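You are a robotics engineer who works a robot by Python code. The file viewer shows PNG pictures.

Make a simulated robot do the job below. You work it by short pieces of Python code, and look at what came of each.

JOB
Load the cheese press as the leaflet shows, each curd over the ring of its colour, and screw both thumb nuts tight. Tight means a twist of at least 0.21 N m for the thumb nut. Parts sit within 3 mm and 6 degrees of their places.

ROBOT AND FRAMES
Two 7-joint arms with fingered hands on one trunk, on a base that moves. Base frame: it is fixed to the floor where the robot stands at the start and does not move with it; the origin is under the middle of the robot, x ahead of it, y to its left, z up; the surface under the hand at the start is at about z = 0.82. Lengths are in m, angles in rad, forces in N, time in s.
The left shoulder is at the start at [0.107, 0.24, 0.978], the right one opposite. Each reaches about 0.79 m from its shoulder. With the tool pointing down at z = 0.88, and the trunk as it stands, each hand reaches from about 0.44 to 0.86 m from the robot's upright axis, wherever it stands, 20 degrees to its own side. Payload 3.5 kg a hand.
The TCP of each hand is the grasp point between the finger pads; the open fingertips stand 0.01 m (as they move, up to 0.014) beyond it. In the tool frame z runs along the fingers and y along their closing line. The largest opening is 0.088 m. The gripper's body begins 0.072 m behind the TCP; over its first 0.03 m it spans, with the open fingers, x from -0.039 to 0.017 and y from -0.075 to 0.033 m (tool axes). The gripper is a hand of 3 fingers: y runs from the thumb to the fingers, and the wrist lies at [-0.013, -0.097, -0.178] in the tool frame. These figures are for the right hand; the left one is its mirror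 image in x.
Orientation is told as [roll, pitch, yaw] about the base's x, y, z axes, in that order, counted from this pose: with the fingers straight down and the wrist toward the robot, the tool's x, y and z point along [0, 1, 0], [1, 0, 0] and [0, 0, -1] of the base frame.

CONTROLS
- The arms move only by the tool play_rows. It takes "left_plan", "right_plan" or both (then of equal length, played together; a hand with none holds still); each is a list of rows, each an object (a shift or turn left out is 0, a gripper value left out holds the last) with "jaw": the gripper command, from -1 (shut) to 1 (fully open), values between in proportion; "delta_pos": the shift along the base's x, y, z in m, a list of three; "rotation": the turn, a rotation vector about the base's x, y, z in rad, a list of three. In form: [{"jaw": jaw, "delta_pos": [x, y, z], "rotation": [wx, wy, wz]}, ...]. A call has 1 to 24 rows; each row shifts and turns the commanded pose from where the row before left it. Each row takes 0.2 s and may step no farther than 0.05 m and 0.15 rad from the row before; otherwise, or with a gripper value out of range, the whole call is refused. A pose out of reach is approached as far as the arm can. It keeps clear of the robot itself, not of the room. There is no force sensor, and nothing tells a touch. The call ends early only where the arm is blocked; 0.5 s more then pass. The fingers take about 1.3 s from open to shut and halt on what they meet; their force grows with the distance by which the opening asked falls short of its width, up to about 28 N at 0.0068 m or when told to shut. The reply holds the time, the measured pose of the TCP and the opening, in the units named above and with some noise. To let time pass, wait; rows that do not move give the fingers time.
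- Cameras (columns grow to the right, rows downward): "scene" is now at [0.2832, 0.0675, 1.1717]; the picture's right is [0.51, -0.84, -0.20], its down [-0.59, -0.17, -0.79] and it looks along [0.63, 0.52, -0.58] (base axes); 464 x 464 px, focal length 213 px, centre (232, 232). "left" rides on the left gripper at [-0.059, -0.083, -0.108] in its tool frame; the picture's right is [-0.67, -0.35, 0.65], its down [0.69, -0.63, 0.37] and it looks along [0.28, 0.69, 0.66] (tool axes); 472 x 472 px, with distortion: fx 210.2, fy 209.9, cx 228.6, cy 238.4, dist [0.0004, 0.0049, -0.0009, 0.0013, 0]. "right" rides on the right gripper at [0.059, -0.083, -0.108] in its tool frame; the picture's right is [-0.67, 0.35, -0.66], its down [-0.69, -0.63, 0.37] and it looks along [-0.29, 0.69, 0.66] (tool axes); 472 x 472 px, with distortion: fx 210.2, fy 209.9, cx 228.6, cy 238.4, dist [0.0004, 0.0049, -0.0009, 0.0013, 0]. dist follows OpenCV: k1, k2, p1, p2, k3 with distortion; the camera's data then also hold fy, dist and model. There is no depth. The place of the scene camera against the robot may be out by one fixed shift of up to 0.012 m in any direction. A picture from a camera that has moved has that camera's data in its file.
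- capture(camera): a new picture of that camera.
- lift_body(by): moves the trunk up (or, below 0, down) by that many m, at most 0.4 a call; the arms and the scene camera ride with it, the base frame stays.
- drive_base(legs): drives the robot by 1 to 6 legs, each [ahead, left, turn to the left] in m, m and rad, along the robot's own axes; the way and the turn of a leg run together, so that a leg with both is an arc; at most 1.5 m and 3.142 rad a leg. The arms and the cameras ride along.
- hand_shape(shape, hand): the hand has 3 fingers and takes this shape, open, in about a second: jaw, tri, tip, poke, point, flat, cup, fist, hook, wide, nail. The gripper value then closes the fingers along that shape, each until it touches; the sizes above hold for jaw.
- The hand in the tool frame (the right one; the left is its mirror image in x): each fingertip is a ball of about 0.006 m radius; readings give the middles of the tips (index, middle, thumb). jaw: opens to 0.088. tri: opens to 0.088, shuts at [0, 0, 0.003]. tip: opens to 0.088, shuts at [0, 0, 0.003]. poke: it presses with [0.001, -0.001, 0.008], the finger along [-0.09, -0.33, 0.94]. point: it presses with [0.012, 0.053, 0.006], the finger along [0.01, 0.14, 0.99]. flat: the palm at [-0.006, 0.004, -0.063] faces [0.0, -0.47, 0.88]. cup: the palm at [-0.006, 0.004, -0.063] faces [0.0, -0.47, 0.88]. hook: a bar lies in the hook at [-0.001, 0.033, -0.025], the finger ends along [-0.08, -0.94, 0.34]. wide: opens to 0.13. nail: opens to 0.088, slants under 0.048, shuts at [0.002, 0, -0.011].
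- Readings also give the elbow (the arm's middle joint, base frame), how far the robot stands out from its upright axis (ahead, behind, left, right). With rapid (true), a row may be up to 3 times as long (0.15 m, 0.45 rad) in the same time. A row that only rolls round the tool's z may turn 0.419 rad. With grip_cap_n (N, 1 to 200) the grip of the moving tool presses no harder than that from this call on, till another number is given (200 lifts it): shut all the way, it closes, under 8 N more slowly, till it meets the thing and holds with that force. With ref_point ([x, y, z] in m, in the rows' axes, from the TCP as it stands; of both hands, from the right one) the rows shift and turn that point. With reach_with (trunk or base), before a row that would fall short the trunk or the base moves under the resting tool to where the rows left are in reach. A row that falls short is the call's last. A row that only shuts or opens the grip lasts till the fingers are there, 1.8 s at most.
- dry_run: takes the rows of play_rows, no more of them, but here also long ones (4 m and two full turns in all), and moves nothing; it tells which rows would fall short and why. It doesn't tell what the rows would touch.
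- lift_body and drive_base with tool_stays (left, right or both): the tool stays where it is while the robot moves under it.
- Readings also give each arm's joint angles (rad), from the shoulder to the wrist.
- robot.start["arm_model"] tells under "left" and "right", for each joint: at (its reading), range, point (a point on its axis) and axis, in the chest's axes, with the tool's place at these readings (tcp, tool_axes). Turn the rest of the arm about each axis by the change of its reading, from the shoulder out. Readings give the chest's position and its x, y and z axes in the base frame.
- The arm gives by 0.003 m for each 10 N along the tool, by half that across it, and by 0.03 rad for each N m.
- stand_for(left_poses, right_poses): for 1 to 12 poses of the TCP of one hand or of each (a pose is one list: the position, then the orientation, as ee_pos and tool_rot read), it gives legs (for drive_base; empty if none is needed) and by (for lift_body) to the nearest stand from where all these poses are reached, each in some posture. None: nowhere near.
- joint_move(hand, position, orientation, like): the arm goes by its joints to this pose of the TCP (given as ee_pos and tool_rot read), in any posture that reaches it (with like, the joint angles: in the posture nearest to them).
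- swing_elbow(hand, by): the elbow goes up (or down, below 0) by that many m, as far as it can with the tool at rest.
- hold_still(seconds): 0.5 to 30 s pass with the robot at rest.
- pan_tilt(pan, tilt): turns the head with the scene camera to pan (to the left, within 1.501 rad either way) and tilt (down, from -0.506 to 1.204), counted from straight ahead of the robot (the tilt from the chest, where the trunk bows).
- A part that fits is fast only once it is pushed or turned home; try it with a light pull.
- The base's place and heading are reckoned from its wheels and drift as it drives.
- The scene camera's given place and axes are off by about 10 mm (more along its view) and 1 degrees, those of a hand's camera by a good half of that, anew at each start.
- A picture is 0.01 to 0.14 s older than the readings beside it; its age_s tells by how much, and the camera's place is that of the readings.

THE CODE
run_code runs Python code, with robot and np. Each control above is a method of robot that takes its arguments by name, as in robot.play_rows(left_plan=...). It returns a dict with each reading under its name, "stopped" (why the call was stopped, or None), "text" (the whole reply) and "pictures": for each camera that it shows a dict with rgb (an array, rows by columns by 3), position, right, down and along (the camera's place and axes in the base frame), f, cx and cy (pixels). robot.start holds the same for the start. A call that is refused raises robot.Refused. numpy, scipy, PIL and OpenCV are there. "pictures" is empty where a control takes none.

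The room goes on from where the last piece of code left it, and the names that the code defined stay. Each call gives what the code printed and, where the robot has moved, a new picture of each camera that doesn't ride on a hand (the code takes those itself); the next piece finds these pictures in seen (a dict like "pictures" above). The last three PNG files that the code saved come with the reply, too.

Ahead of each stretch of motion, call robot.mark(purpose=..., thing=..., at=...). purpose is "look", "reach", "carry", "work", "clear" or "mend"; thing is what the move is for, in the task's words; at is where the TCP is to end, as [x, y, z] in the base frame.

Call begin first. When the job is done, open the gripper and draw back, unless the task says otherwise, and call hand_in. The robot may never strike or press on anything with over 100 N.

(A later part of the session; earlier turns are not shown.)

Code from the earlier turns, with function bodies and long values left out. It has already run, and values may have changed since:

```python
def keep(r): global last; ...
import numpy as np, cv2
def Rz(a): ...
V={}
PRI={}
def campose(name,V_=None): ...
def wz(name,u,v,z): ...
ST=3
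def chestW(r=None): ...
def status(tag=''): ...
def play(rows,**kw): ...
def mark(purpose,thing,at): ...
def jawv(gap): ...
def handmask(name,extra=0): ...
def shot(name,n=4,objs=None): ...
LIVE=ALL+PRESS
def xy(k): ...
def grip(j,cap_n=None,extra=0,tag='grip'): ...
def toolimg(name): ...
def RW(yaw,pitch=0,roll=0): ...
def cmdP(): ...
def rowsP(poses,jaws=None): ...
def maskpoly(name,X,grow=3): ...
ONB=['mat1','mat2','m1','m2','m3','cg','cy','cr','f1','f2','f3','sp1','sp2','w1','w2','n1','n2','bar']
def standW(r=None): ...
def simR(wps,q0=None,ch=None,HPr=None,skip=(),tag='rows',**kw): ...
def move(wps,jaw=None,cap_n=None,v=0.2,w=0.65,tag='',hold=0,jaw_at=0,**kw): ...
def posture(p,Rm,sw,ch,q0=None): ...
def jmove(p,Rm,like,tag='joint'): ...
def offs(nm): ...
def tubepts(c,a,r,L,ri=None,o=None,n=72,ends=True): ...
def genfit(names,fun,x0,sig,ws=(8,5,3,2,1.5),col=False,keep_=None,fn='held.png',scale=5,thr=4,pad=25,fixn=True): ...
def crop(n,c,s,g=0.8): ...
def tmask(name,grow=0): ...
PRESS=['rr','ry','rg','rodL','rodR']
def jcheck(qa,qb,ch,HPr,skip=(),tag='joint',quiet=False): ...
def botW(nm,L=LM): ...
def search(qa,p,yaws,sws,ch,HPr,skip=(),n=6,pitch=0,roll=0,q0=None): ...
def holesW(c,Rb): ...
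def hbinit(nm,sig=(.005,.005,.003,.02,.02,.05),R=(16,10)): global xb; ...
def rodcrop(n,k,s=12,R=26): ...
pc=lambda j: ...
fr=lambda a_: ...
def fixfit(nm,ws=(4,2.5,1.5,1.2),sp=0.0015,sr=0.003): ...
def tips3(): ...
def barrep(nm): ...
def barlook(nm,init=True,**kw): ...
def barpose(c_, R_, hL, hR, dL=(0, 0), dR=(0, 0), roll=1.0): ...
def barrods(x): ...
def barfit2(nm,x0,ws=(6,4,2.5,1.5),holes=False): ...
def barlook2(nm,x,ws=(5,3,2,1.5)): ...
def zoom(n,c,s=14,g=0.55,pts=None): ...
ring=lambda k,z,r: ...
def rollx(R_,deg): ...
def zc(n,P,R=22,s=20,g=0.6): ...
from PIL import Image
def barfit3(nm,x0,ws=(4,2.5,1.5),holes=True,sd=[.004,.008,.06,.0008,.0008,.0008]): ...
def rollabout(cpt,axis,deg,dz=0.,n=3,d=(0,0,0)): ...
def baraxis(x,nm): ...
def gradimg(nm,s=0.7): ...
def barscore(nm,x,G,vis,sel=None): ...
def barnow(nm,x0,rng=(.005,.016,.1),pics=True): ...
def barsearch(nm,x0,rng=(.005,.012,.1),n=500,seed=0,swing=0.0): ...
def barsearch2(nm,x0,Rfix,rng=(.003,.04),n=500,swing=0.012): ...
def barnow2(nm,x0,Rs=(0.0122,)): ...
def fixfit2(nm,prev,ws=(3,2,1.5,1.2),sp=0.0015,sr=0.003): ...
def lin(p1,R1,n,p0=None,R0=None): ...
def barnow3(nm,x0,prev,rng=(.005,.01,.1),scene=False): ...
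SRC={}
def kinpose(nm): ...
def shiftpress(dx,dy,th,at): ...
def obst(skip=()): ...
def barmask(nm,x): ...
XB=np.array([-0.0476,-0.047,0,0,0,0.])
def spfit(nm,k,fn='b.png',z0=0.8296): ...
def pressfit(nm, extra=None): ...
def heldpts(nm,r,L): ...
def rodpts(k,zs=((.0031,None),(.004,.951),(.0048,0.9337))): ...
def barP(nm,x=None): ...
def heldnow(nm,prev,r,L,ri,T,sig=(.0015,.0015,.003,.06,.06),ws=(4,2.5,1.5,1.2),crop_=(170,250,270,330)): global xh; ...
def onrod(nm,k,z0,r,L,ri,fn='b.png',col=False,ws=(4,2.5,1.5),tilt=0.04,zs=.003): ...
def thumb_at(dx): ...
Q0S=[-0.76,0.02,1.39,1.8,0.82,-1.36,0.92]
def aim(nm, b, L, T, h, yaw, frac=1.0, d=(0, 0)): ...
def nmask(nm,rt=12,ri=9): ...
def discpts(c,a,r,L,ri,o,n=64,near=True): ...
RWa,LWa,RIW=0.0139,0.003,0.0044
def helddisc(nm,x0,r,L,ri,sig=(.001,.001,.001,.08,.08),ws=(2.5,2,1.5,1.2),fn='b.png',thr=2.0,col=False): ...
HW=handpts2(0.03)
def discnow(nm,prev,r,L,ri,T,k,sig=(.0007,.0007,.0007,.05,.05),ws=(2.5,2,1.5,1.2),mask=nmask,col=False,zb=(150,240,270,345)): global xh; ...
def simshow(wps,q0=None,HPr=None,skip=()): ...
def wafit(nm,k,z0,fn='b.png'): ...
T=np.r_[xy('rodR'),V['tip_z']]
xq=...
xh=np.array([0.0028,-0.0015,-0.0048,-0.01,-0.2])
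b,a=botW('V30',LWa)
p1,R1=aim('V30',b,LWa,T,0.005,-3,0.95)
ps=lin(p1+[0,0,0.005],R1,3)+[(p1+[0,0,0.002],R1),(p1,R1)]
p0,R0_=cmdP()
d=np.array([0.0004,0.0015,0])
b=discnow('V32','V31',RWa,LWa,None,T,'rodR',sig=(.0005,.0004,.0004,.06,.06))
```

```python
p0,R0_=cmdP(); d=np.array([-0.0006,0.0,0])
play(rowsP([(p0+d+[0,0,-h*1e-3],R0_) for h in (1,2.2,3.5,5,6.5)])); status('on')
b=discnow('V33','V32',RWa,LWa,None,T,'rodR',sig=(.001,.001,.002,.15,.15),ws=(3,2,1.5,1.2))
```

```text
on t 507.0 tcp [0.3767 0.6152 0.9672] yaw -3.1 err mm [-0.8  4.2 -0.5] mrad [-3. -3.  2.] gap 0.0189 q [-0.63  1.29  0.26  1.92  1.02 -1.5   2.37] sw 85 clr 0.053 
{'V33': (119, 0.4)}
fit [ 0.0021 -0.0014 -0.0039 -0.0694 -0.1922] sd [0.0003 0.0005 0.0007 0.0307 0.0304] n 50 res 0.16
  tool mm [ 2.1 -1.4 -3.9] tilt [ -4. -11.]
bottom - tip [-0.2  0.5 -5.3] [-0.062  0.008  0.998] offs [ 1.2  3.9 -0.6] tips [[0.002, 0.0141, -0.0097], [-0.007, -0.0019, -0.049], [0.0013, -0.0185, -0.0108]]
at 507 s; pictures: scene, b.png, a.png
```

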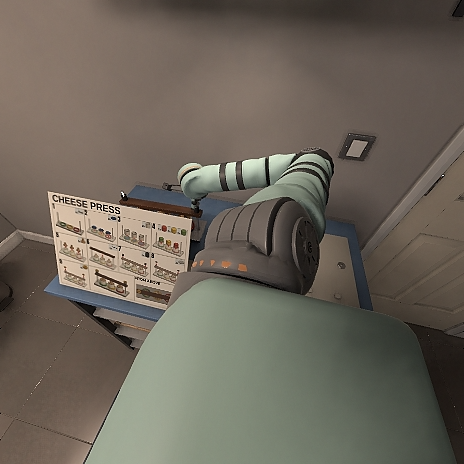

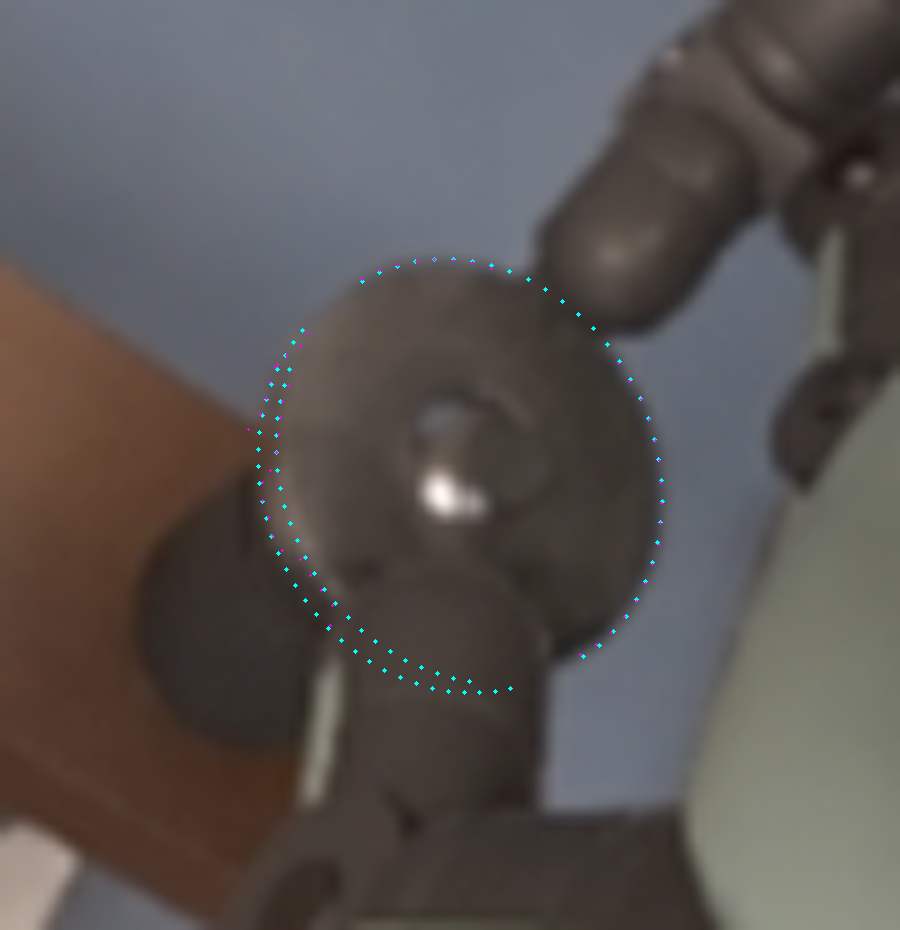

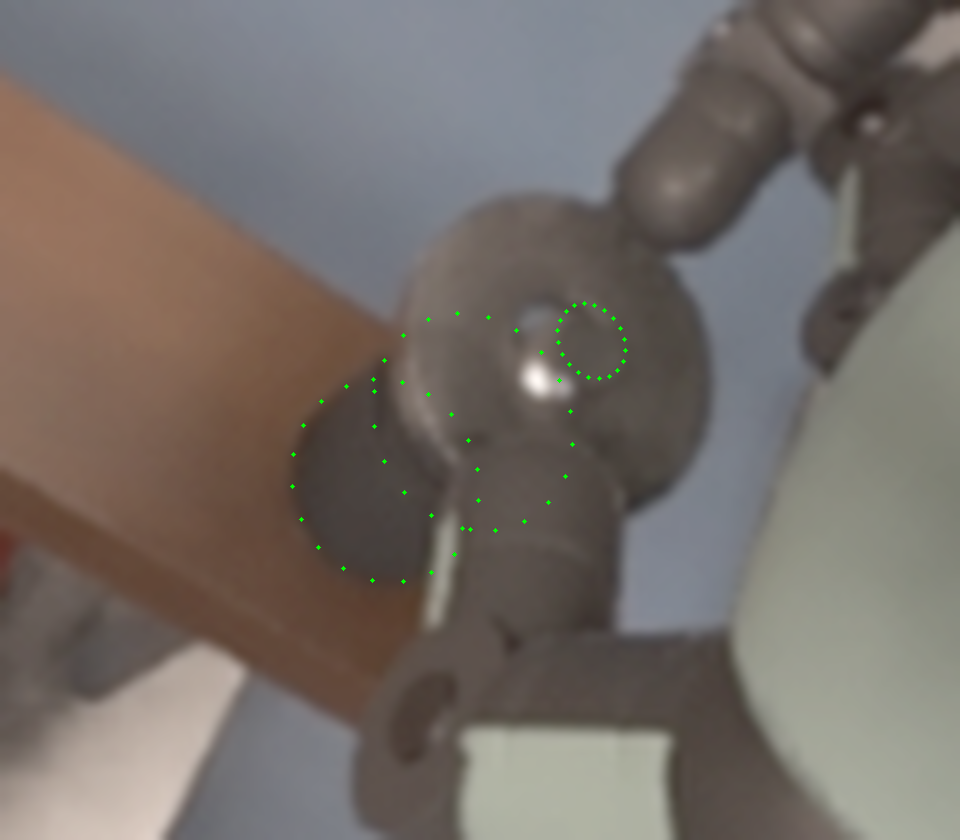

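```python
p0,R0_=cmdP(); d=np.array([0.0,-0.0004,0])
play(rowsP([(p0+d+[0,0,-h*1e-3],R0_) for h in (2.5,6,9.5,12,13.3)])); status('down')
mark('clear','washer',[0.378,0.6,1.0]); grip(jawv(0.040),14)
shot('V34',objs=PRESS); barmask('V34',XB); maskpoly('V34',tubepts(np.r_[xy('rodR'),0.947],[0,0,1.],0.015,0.026,None,campose('V34')[0])[0],2); fixfit2('V34','V33')
def disconrod(nm,k,z0,r,L,fn='b.png',mask=nmask,col=False,zs=.003,ws=(4,2.5,1.5,1.2)):
    mask(nm); c=xy(k)
    x=genfit([nm],lambda x,o:discpts(np.r_[x[:2],x[2]+L/2],[x[3],x[4],1.],r,L,None,o),[*c,z0,0,0],[.0006,.0006,zs,.06,.06],ws=ws,fn=fn,thr=2.0,col=col); print('off rod mm',((x[:2]-c)*1000).round(1),'bottom z',x[2].round(4),'top',(x[2]+L).round(4),'tilt',np.degrees(x[3:]).round(1)); return x
x=disconrod('V34','rodR',0.9555,RWa,LWa)
```

```text
down t 508.3 tcp [0.3752 0.6138 0.953 ] yaw -3.1 err mm [-2.3  3.1 -1.4] mrad [-3. -3.  2.] gap 0.0189 q [-0.6   1.27  0.22  1.9   0.98 -1.48  2.37] sw 86 clr 0.045 
grip t 509.4 tcp [0.3753 0.6138 0.9528] yaw -3.1 err mm [-2.2  3.2 -1.6] mrad [-3. -3.  2.] gap 0.0401 q [-0.6   1.27  0.22  1.9   0.98 -1.48  2.37] sw 86 clr 0.046 
   tips [[0.0004, 0.0258, -0.0112], [-0.007, -0.0038, -0.0427], [-0.0004, -0.0273, -0.0103]]
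{'V34': (129, 0.19)}
fit [ 0.3775  0.6163  0.9545 -0.0492  0.0066] sd [0.0004 0.0002 0.0006 0.0201 0.0216] n 66 res 0.16
off rod mm [-0.1  0.4] bottom z 0.9545 top 0.9575 tilt [-2.8  0.4]
at 509 s; pictures: scene, b.png
```

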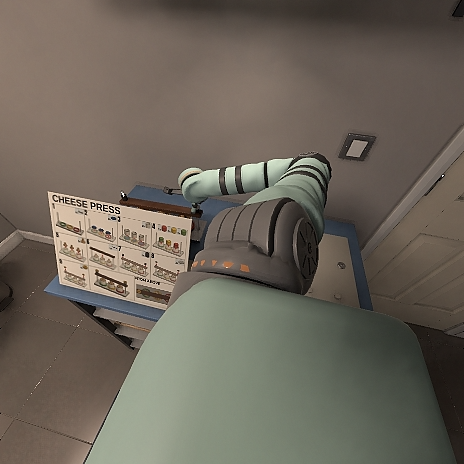

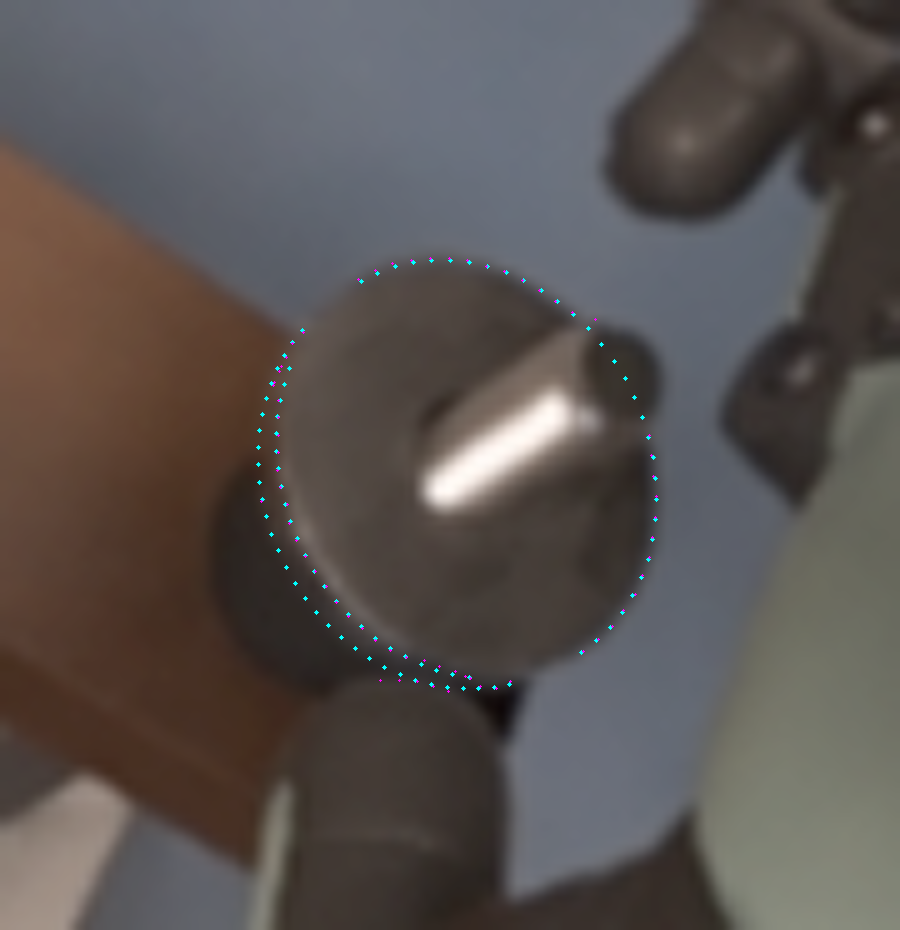

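```python
for nm,uv in (('V11',[(118,351)]),('V1',[(339,422),(364,395)])):
    for u,v in uv: print(nm,wz(nm,u,v,0.834))
handmask('V11')
c0=wz('V11',118,351,0.834)
x=genfit(['V11'],lambda x,o:discpts(np.r_[x[:2],0.8297+x[3]/2],[0,0,1.],x[2],x[3],None,o),[*c0[:2],0.012,0.005],[.005,.005,.003,.003],ws=(5,3,2,1.5),fn='b.png',thr=1.5)
ch=chestW(); p0,R0_=cmdP(); way=[(p0+[0,-0.002,0.04],R0_),(np.array([0.378,0.55,1.01]),RW(-15))]
qa=simR(way,HPr=HW,skip=('bar','rodR'))
out=search(qa,np.r_[xy('w2'),0.875],range(-90,-19,10),range(120,161,10),ch,HW,n=8,q0=Q0S)
```

```text
V11 [0.2092 0.0916 0.834 ]
V1 [0.2112 0.1836 0.834 ]
V1 [0.2104 0.0955 0.834 ]
fit [0.2101 0.0916 0.0089 0.0071] sd [0.0003 0.0001 0.0001 0.0011] n 84 res 0.37
rows leaf 0.052 obj 0.075 (end 0.141) margin 0.31 j1 sw 85>80 [-0.84  1.4   0.48  2.    1.38 -1.84  2.58]
   -90 120 8.66 {'leaf': 0.08, 'obj': 0.034, 'wall': 0.119, 'tilt': 11.258, 'dev': 0.121, 'dq': 1.146, 'len': 0.586, 'mg': 0.33} [-0.82  0.25  1.2   1.46  0.83 -1.89  2.29]
   -80 120 8.64 {'leaf': 0.08, 'obj': 0.034, 'wall': 0.12, 'tilt': 11.401, 'dev': 0.117, 'dq': 1.202, 'len': 0.581, 'mg': 0.319} [-0.83  0.19  1.21  1.52  0.75 -1.75  2.07]
   -70 120 8.61 {'leaf': 0.08, 'obj': 0.034, 'wall': 0.119, 'tilt': 11.711, 'dev': 0.113, 'dq': 1.254, 'len': 0.577, 'mg': 0.309} [-0.84  0.14  1.23  1.56  0.69 -1.6   1.85]
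   -90 130 8.61 {'leaf': 0.08, 'obj': 0.034, 'wall': 0.105, 'tilt': 14.714, 'dev': 0.142, 'dq': 1.181, 'len': 0.617, 'mg': 0.436} [-0.72  0.22  1.35  1.46  0.72 -1.92  2.18]
   -60 120 8.59 {'leaf': 0.08, 'obj': 0.034, 'wall': 0.119, 'tilt': 12.162, 'dev': 0.11, 'dq': 1.301, 'len': 0.573, 'mg': 0.301} [-0.85  0.1   1.25  1.59  0.67 -1.45  1.62]
   -80 130 8.59 {'leaf': 0.08, 'obj': 0.034, 'wall': 0.106, 'tilt': 14.792, 'dev': 0.138, 'dq': 1.236, 'len': 0.612, 'mg': 0.43} [-0.72  0.16  1.36  1.52  0.65 -1.78  1.96]
   -50 120 8.58 {'leaf': 0.08, 'obj': 0.034, 'wall': 0.118, 'tilt': 12.709, 'dev': 0.107, 'dq': 1.34, 'len': 0.57, 'mg': 0.295} [-0.86  0.06  1.28  1.6   0.68 -1.31  1.37]
   -70 130 8.57 {'leaf': 0.08, 'obj': 0.034, 'wall': 0.106, 'tilt': 14.973, 'dev': 0.134, 'dq': 1.287, 'len': 0.607, 'mg': 0.424} [-0.73  0.11  1.38  1.56  0.62 -1.63  1.73]
at 509 s; pictures: b.png
```

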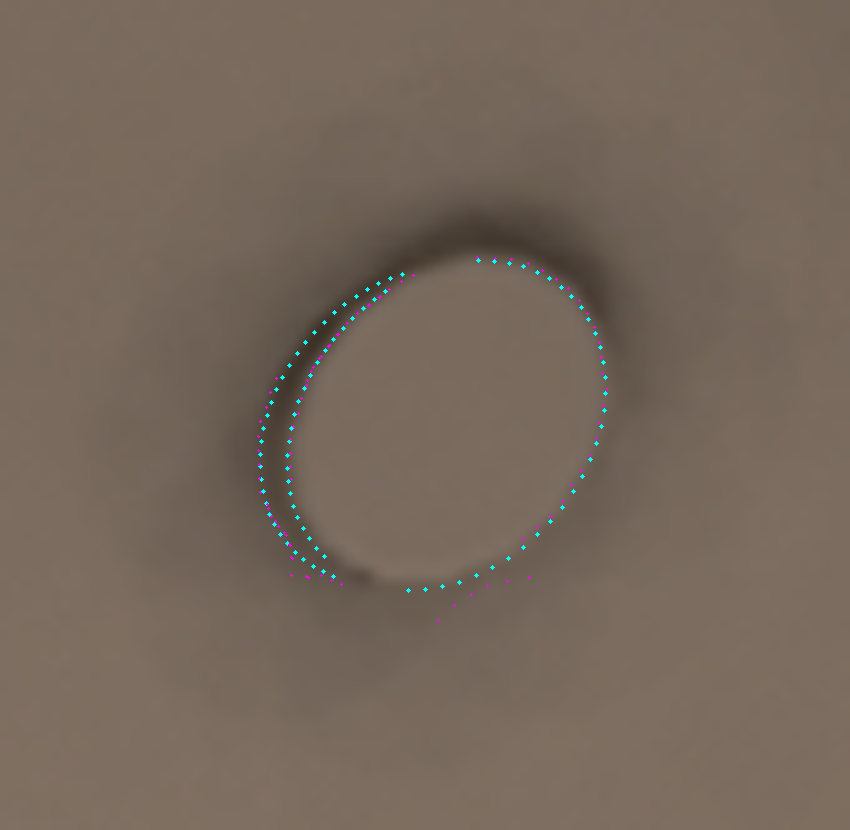

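```python
REST=np.array([0.2101,0.0916])
for yw in (-70,-85,-100):
    qb,ok=posture(np.r_[xy('w2'),0.875],RW(yw),130,ch,Q0S)
    q_=simR([(np.r_[xy('w2'),0.824],RW(yw)),(np.r_[xy('w2'),0.85],RW(yw)),(np.r_[REST,0.85],RW(yw)),(np.r_[REST,0.83],RW(yw))],q0=qb,HPr=HW,skip=('w2',),tag=str(yw))
```

```text
-70 leaf 0.276 obj 0.187 (end 0.187) margin 0.15 j2 sw 128>108 [-0.95 -0.24  1.01  1.87  0.5  -1.47  1.96]
-85 leaf 0.273 obj 0.191 (end 0.191) margin 0.22 j2 sw 128>111 [-0.91 -0.17  1.03  1.84  0.62 -1.73  2.28]
-100 leaf 0.268 obj 0.205 (end 0.205) margin 0.25 j2 sw 127>121 [-0.78 -0.14  1.19  1.79  0.72 -1.99  2.49]
at 509 s; pictures: none, as the robot has not moved
```

```python
mark('clear','washer',way[1][0]); move(way,v=0.16,tag='up')
mark('reach','washer',np.r_[xy('w2'),0.824])
ch=chestW(); qa=np.array(last['right_joint angles']); pa=np.r_[xy('w2'),0.86]
qb,ok=posture(pa,RW(-88),138,ch,Q0S); i=jcheck(qa,qb,ch,HW,skip=('w2',)); assert ok
print(i); assert i['leaf']>0.025 and i['obj']>0.018 and i['dev']<0.18 and i['wall']>0.05
jmove(pa,RW(-88),qb)
shot('V35',objs=ONB); c=wafit('V35','w2',0.8297); print(xy('w2'),offs('V35')[0])
Image.fromarray(crop('V35',(0,0,472,472),2)).save('a.png')
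```

```text
up t 510.8 tcp [0.377  0.5541 1.0106] yaw -14.8 err mm [-1.   4.1  0.6] mrad [-0. -7. -4.] gap 0.0406 q [-0.85  1.4   0.49  1.99  1.39 -1.84  2.57] sw 80 clr 0.080 
joint leaf 0.080 obj 0.060 wall 0.089 tilt 18 len 0.66 dev 0.165 dq 1.22 zmin 0.860 zmax 1.040 margin 0.54 [-0.62  0.19  1.46  1.45  0.58 -1.86  2.03]
{'leaf': np.float64(0.080329227713955), 'obj': np.float64(0.05955013894647183), 'wall': np.float64(0.08903779708774985), 'tilt': np.float64(18.38238978685668), 'dev': np.float64(0.164621723250762), 'dq': np.float64(1.2154886014305555), 'len': np.float64(0.6578075911092561), 'mg': np.float64(0.5350980807424883)}
joint t 513.7 tcp [0.3421 0.0608 0.8613] yaw -87.9 err mm [ 0.9 -1.8  1.3] mrad [ 0.  0. -1.] gap 0.0406 q [-0.6   0.2   1.48  1.42  0.55 -1.83  2.  ] sw 138 clr 0.266 
fit [0.3418 0.0628 0.8297] sd [0.0003 0.0003 0.0005] n 56 res 0.7
centre in tool mm [ 0.4 -0.8 28.7]
[0.3418 0.0628] [ 0.0002 -0.0008 -0.0002]
at 514 s; pictures: scene, b.png, a.png
```

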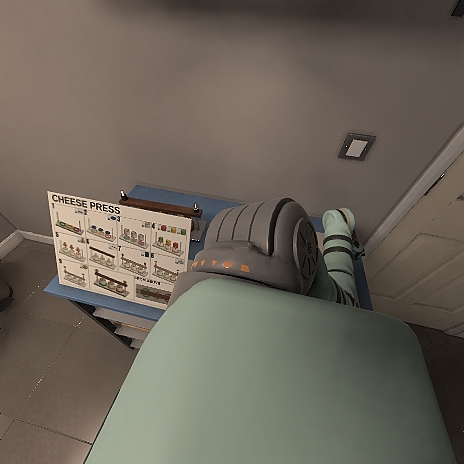

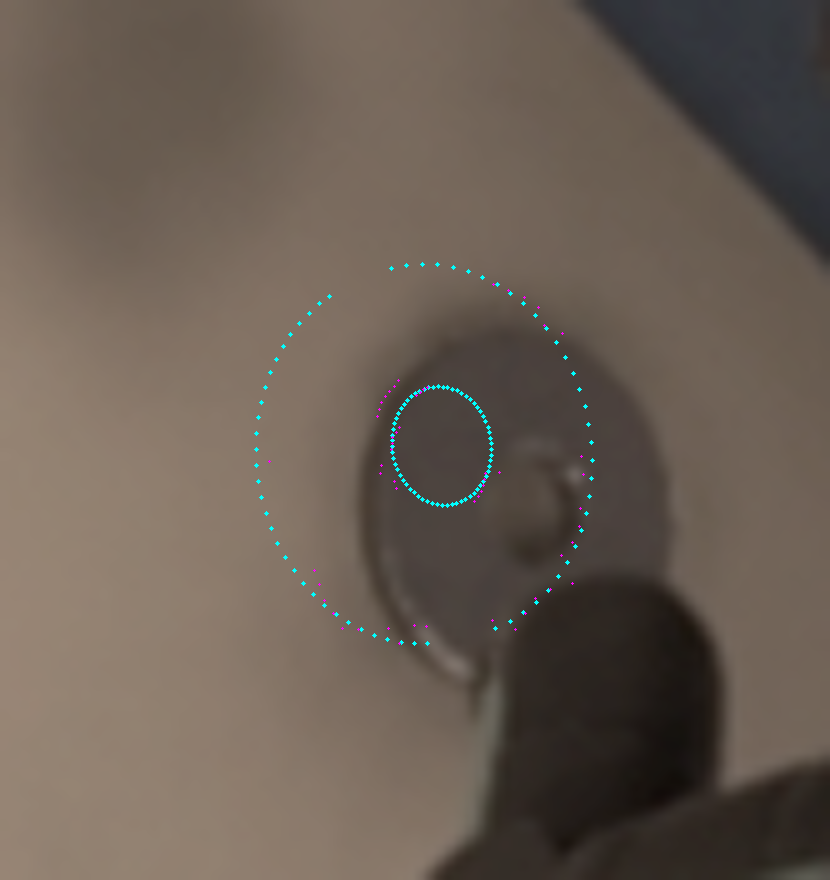

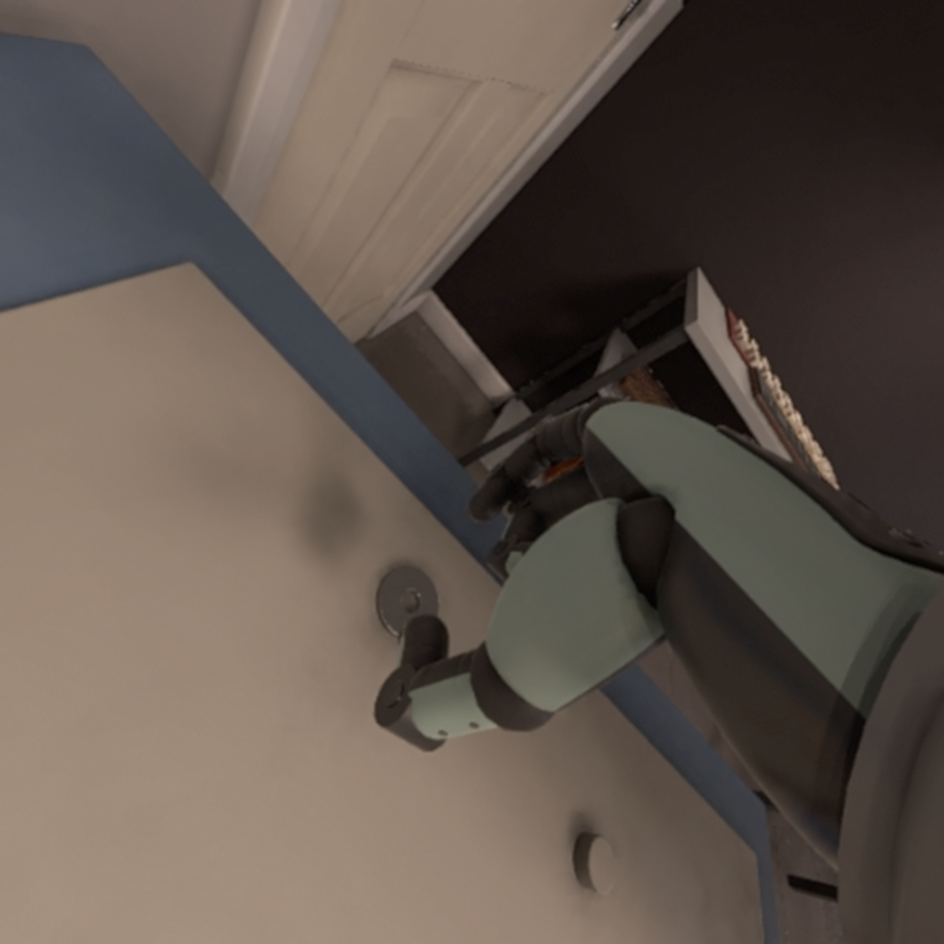

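```python
w2old=np.array([0.3412,0.0627])
V['w2_x'],V['w2_y']=wz('V35',204,300.5,0.8327)[:2]; c=wafit('V35','w2',0.8297); print(xy('w2'))
c0=wz('V35',301,432,0.836)
x=genfit(['V35'],lambda x,o:discpts(np.r_[x[:2],0.8297+x[3]/2],[0,0,1.],x[2],x[3],None,o),[*c0[:2],0.009,0.006],[.005,.005,.002,.003],ws=(4,3,2,1.5),fn='a.png',thr=1.5)
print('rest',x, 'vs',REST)
# turn the stand about the right rod so that the washer and the rest come to their known places
piv=xy('rodR'); A_=np.array([xy('w2'),x[:2]])-piv; B_=np.array([w2old,REST])-piv
th=np.mean([np.arctan2(a_[0]*b_[1]-a_[1]*b_[0],a_@b_) for a_,b_ in zip(A_,B_)]); print(np.degrees(th),(A_@Rz(th)[:2,:2].T-B_)*1000)
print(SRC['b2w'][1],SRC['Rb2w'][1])
```

```text
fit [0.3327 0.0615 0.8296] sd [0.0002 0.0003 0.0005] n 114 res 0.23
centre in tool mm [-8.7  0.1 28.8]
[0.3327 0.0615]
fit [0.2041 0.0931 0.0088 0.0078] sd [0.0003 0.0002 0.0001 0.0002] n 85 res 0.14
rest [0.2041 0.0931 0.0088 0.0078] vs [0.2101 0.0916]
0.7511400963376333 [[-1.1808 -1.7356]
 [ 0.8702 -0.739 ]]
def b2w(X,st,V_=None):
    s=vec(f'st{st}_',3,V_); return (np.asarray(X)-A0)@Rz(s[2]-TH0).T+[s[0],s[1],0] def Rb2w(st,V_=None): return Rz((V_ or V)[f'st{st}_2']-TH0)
at 514 s; pictures: b.png, a.png
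```

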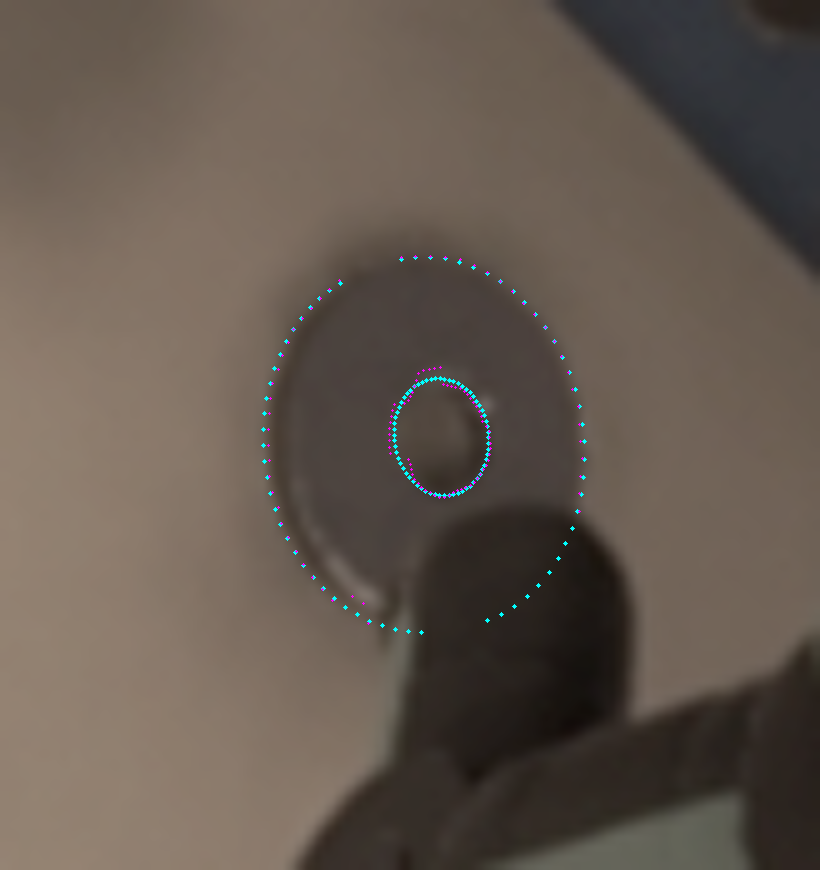

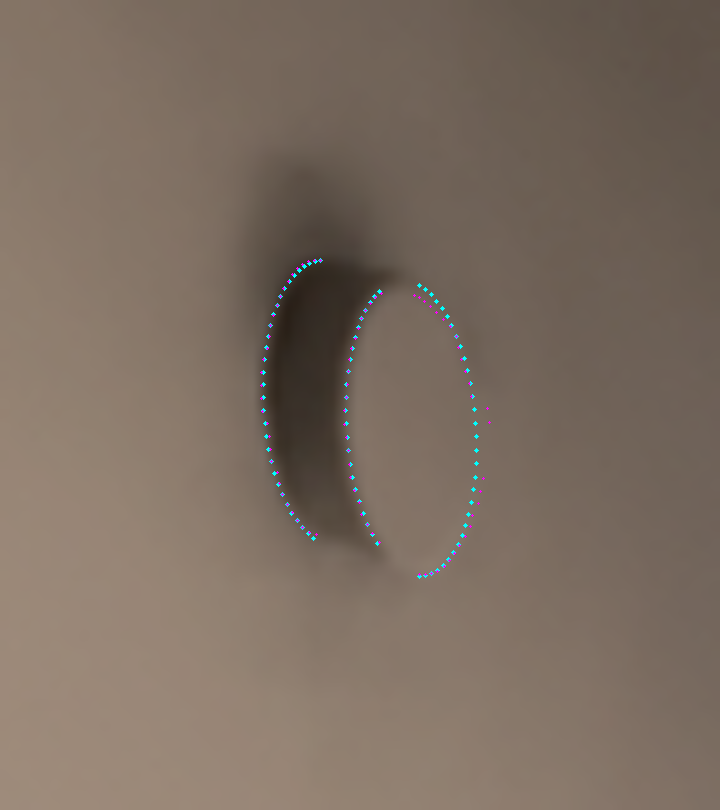

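```python
def turnstand(th,piv,d=(0,0)):
    s_=np.array([V[f'st{ST}_0'],V[f'st{ST}_1']]); s_=piv+Rz(th)[:2,:2]@(s_-piv)+d; V[f'st{ST}_0'],V[f'st{ST}_1']=s_; V[f'st{ST}_2']+=th
    for i in range(3): PRI[f'st{ST}_{i}']=(V[f'st{ST}_{i}'],PRI[f'st{ST}_{i}'][1])
REST=piv+Rz(th)[:2,:2]@(x[:2]-piv); V['w2_x'],V['w2_y']=piv+Rz(th)[:2,:2]@(xy('w2')-piv)
turnstand(th,piv); print(standW(),xy('w2'),REST)
p0,R0_=cmdP(); d=R0_@(c-[0.0018,-0.001,0.002])
play(rowsP([(p0+d*f,R0_) for f in ([.4,.4,.1],[.85,.85,.3],[1,1,.55],[1,1,.8],[1,1,1])])); status('above')
shot('V36',objs=ONB); c=wafit('V36','w2',0.8297); print(last['right_fingertips'],offs('V36')[0])
```

```text
[-0.2547  0.3866 87.8592] [0.34  0.061] [0.211  0.0909]
above t 515.0 tcp [0.3364 0.06   0.8334] yaw -87.2 err mm [-1.6 -0.6  0.2] mrad [ 0.  0. -1.] gap 0.0406 q [-0.59  0.17  1.45  1.38  0.5  -1.73  1.99] sw 136 clr 0.268 
fit [0.3402 0.0605 0.8297] sd [0.0002 0.0003 0.0004] n 123 res 0.19
centre in tool mm [2.1 0.5 3.4]
[[0.0004, 0.0258, -0.0112], [-0.0066, -0.0031, -0.0395], [-0.0004, -0.0273, -0.0103]] [0.0001 0.0003 0.0013]
at 515 s; pictures: scene, b.png
```

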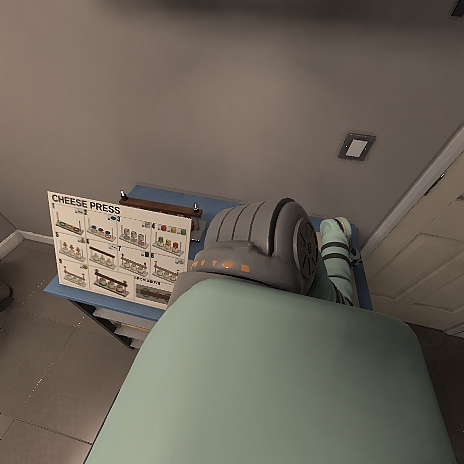

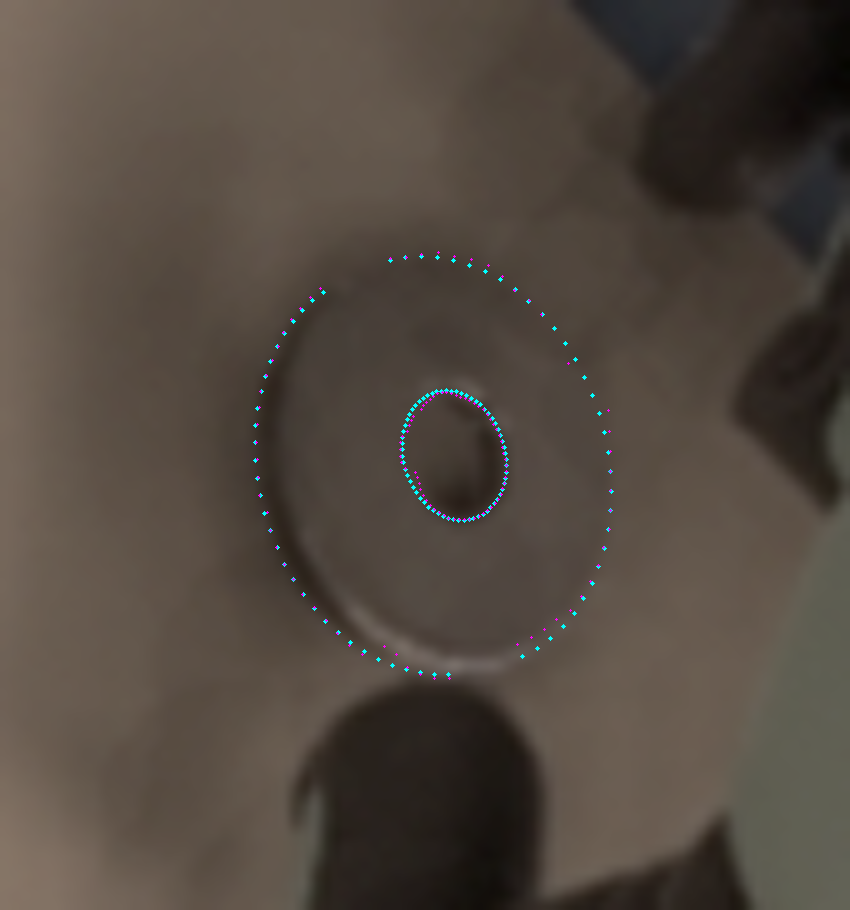

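```python
p0,R0_=cmdP(); d=R0_@np.array([c[0]-0.0017,c[1]+0.0012,0])
play(rowsP([(p0+d+[0,0,-h*1e-3],R0_) for h in (2.5,6.5,10,12.3)])); status('down'); print(last['right_fingertips'])
grip(-1,14,extra=1)
p0,R0_=cmdP(); mark('carry','washer',np.r_[REST,0.834])
play(rowsP([(p0+[0,0,h*1e-3],R0_) for h in (3,8,15,21,25)])); status('lifted'); print(last['right_fingertips'])
shot('V37',objs=ONB); nmask('V37')
xh=helddisc('V37',np.array([0.0015,-0.0015,-0.0055,0,0]),RWa,LWa,RIW,sig=(.002,.002,.002,.15,.15),ws=(4,2.5,1.5,1.2))
```

```text
down t 516.2 tcp [0.3381 0.058  0.8238] yaw -87.2 err mm [-0.4 -0.9  2.9] mrad [-2.  1. -1.] gap 0.0404 q [-0.59  0.18  1.43  1.32  0.48 -1.68  1.99] sw 136 clr 0.267 
[[0.0004, 0.0258, -0.0112], [-0.0066, -0.0031, -0.0395], [-0.0001, -0.0267, -0.0125]]
grip t 517.1 tcp [0.3383 0.058  0.8235] yaw -87.2 err mm [-0.2 -0.9  2.6] mrad [-2.  1. -1.] gap 0.0257 q [-0.59  0.18  1.43  1.32  0.48 -1.68  1.99] sw 136 clr 0.267 
   tips [[0.0017, 0.0163, -0.0113], [-0.0066, -0.0031, -0.0395], [0.0009, -0.0213, -0.0118]]
lifted t 518.6 tcp [0.3376 0.0587 0.8474] yaw -87.2 err mm [-0.9 -0.2  1.5] mrad [ 0.  1. -1.] gap 0.0192 q [-0.6   0.17  1.48  1.41  0.52 -1.78  1.98] sw 137 clr 0.268 
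[[0.002, 0.015, -0.0093], [-0.0067, -0.0033, -0.0468], [0.0012, -0.0177, -0.0109]]
fit [ 0.0015 -0.0015 -0.0063  0.0136 -0.0134] sd [0.0007 0.0009 0.0012 0.032  0.0301] n 109 res 0.3
  tool mm [ 1.5 -1.5 -6.3] tilt [ 0.8 -0.8]
at 519 s; pictures: scene, b.png
```

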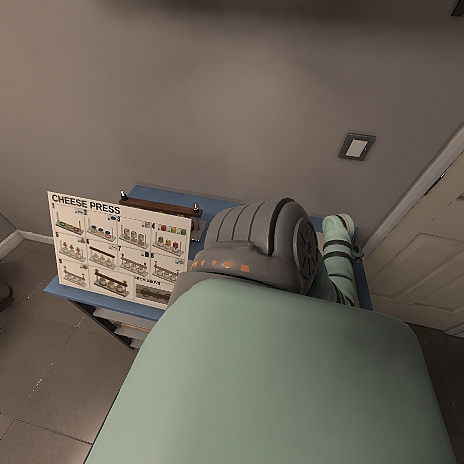

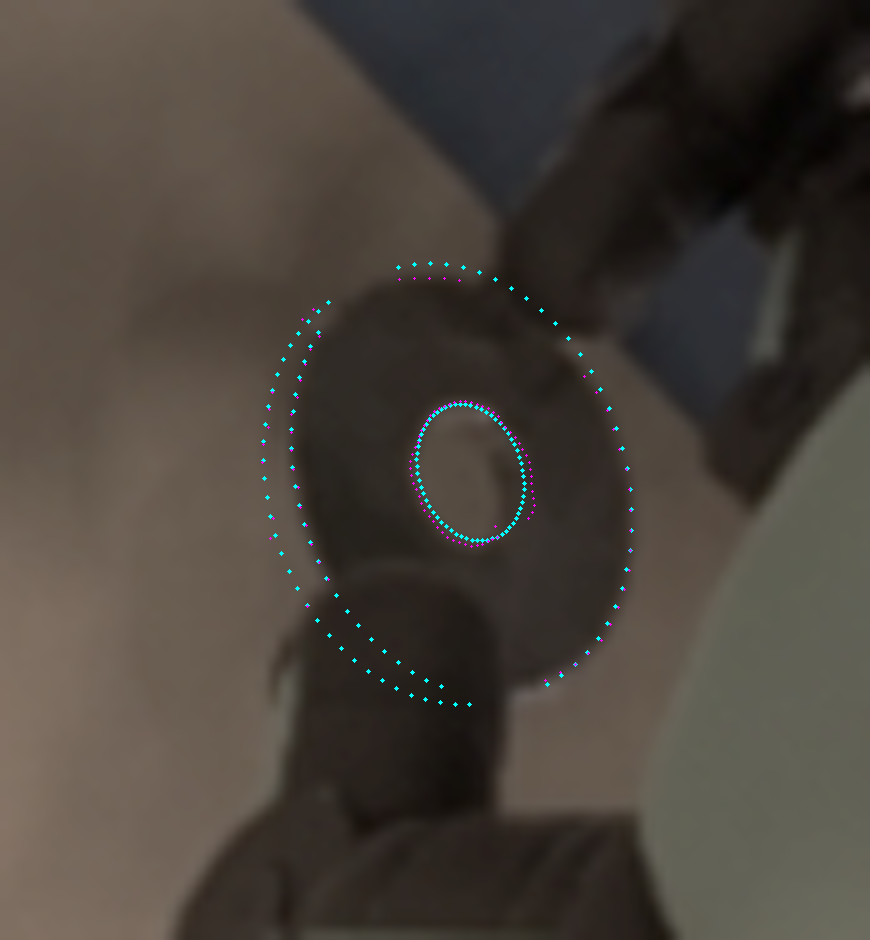

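```python
ONB.remove('w2'); LIVE.remove('w2')
Rg=RW(-92); pg=np.r_[REST,0.8375+0.008]-Rg@np.array([0.0015,-0.0015,-0.0043])
move([(pg+[0.015,0,0.004],Rg),(pg,Rg,0.05)],v=0.11,tag='over rest')
shot('V38',objs=ONB); nmask('V38')
xh=helddisc('V38',xh,RWa,LWa,RIW,sig=(.001,.001,.001,.15,.15),ws=(3,2,1.5,1.2),fn=None); b,a=botW('V38',LWa); print(((b-np.r_[REST,0.8375])*1000).round(1))
an=np.linspace(0,6.28,25); P=np.vstack([np.c_[REST[0]+0.009*np.cos(an),REST[1]+0.009*np.sin(an),z+0*an] for z in (0.8297,0.8375)])
Image.fromarray(zoom('V38',(160,240,280,345),8,0.55,pts=P)).save('a.png')
```

```text
over rest t 522.0 tcp [0.2093 0.0902 0.8403] yaw -91.8 err mm [-0.1  0.8 -0.9] mrad [ 0.  3. -4.] gap 0.0183 q [ 0.07 -0.03  2.33  1.85 -0.   -1.62  1.31] sw -179 clr 0.148 
fit [ 0.0016 -0.0022 -0.0056 -0.0502 -0.1007] sd [0.0004 0.0005 0.0007 0.0352 0.0305] n 120 res 0.27
  tool mm [ 1.6 -2.2 -5.6] tilt [-2.9 -5.8]
[1.6 2.  7.5]
at 522 s; pictures: scene, a.png
```

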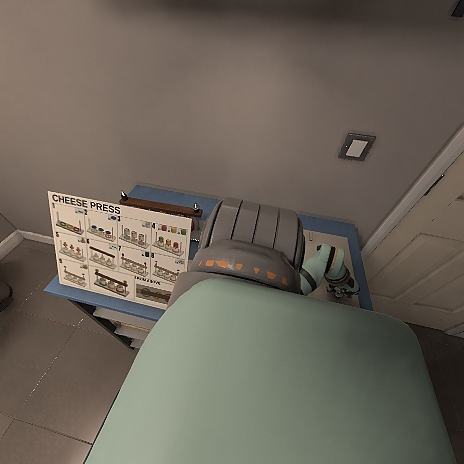

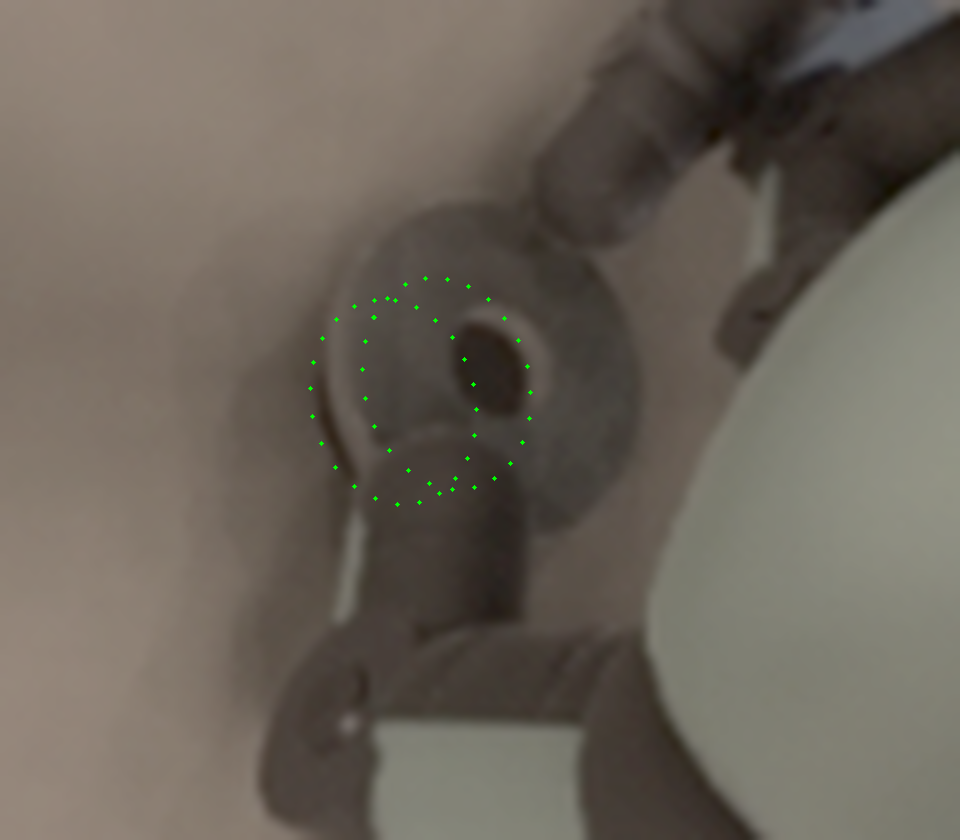

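```python
p0,R0_=cmdP(); d=np.array([-0.0012,-0.0016,0])
play(rowsP([(p0+d+[0,0,-h*1e-3],R0_) for h in (2,5,7.5)])); status('on rest')
grip(jawv(0.042),14)
p0,R0_=cmdP(); mark('reach','washer',np.r_[REST,0.8415])
play(rowsP([(p0+[0,0,h*1e-3],R0_) for h in (5,12,15)]))
keep(robot.hand_shape(shape='jaw',hand='right')); status('jaw'); print(last['right_fingertips'])
shot('V39',objs=ONB); V['w2_x'],V['w2_y']=REST
handmask('V39')
x=genfit(['V39'],lambda x,o:discpts(np.r_[x[:2],x[2]+LWa/2],[0,0,1.],RWa,LWa,RIW,o),[*REST,0.8375],[.003,.003,.001],ws=(5,3,2,1.5),fn='b.png',thr=2.0)
pt,Rt=toolimg('V39'); c=(np.r_[x[:2],x[2]+LWa/2]-pt)@Rt; print('centre in tool mm',(c*1000).round(1))
```

```text
on rest t 523.1 tcp [0.2081 0.0876 0.8343] yaw -91.8 err mm [-0.1 -0.3  0.6] mrad [ 0.  3. -4.] gap 0.0186 q [ 0.06 -0.04  2.33  1.83 -0.   -1.59  1.31] sw -180 clr 0.152 
grip t 524.4 tcp [0.2087 0.0879 0.8332] yaw -91.8 err mm [ 0.5  0.1 -0.5] mrad [ 0.  3. -4.] gap 0.043 q [ 0.06 -0.04  2.32  1.82 -0.01 -1.59  1.31] sw -180 clr 0.151 
   tips [[-0.0006, 0.028, -0.0111], [-0.007, -0.0038, -0.0396], [0.0001, -0.0282, -0.0113]]
jaw t 526.2 tcp [0.2094 0.0887 0.8487] yaw -91.8 err mm [ 1.2  0.9 -0. ] mrad [ 0.  3. -4.] gap 0.0778 q [ 0.07 -0.02  2.34  1.87  0.01 -1.64  1.3 ] sw -178 clr 0.147 
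[[0.0051, 0.0489, 0.0033], [-0.0087, 0.0435, 0.0039], [0.0008, -0.0493, 0.0008]]
fit [0.2102 0.0904 0.8368] sd [0.0004 0.0004 0.0007] n 128 res 0.24
centre in tool mm [-0.3 -0.9 10.5]
at 527 s; pictures: scene, b.png
```

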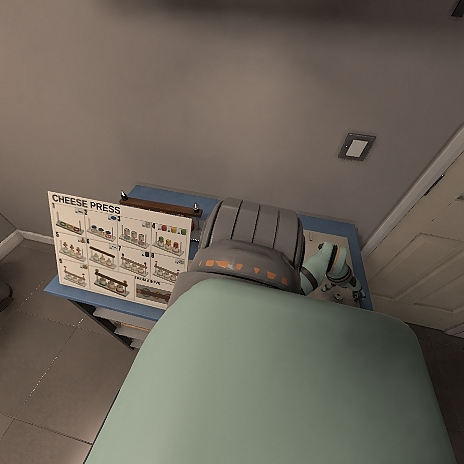

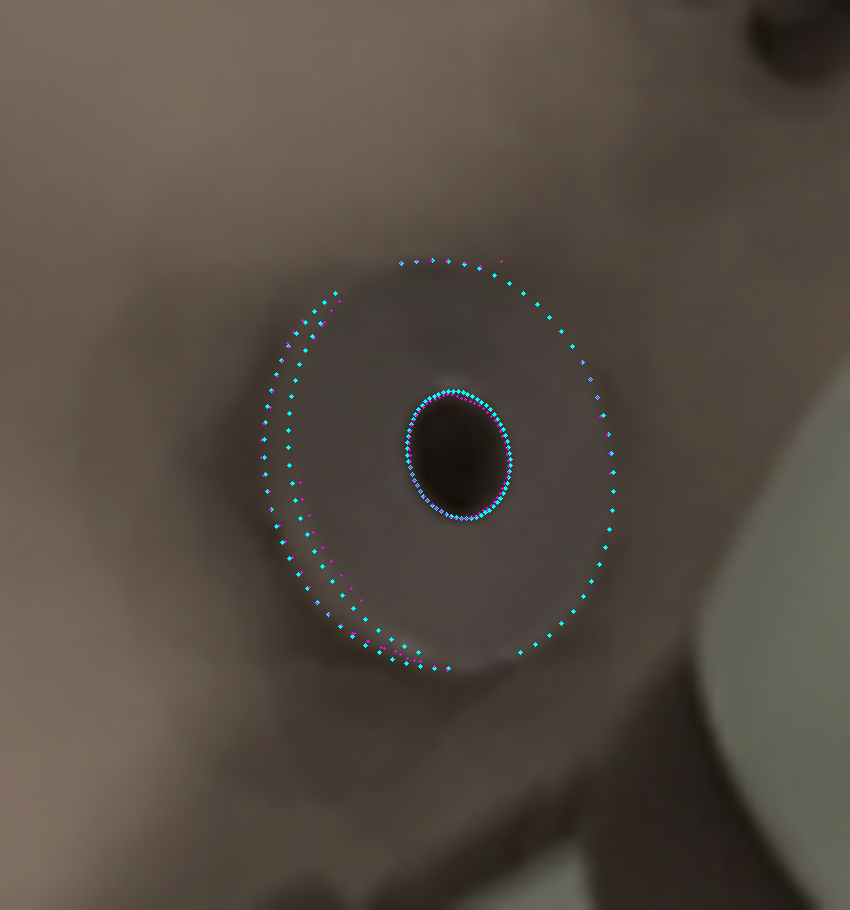

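```python
p0,R0_=cmdP(); d=R0_@(c-[-0.0020,-0.0008,0.0023])
play(rowsP([(p0+d*f,R0_) for f in ([.5,.5,.1],[1,1,.3],[1,1,.6],[1,1,.85],[1,1,1])],[jawv(0.040)]*5),grip_cap_n=6); status('round'); print(last['right_fingertips'])
shot('V40',objs=ONB); tmask('V40')
xh=helddisc('V40',np.array([-0.002,-0.0008,0.0023,0,0]),RWa,LWa,RIW,sig=(.003,.003,.0012,.01,.01),ws=(4,2.5,1.5,1.2)); print(offs('V40')[0])
```

```text
round t 530.6 tcp [0.2114 0.0884 0.8402] yaw -91.8 err mm [ 1.5  0.5 -0.3] mrad [ 0.  3. -4.] gap 0.0422 q [ 0.06 -0.02  2.33  1.84 -0.   -1.61  1.3 ] sw -179 clr 0.149 
[[0.0053, 0.0287, 0.0024], [-0.0089, 0.0271, 0.0031], [-0.0002, -0.0264, 0.0029]]
fit [-0.002  -0.0019  0.0026  0.0021  0.0011] sd [0.0004 0.0005 0.0007 0.0093 0.0094] n 141 res 0.18
  tool mm [-2.  -1.9  2.6] tilt [0.1 0.1]
[ 0.0013 -0.0006 -0.0001]
at 531 s; pictures: scene, b.png
```

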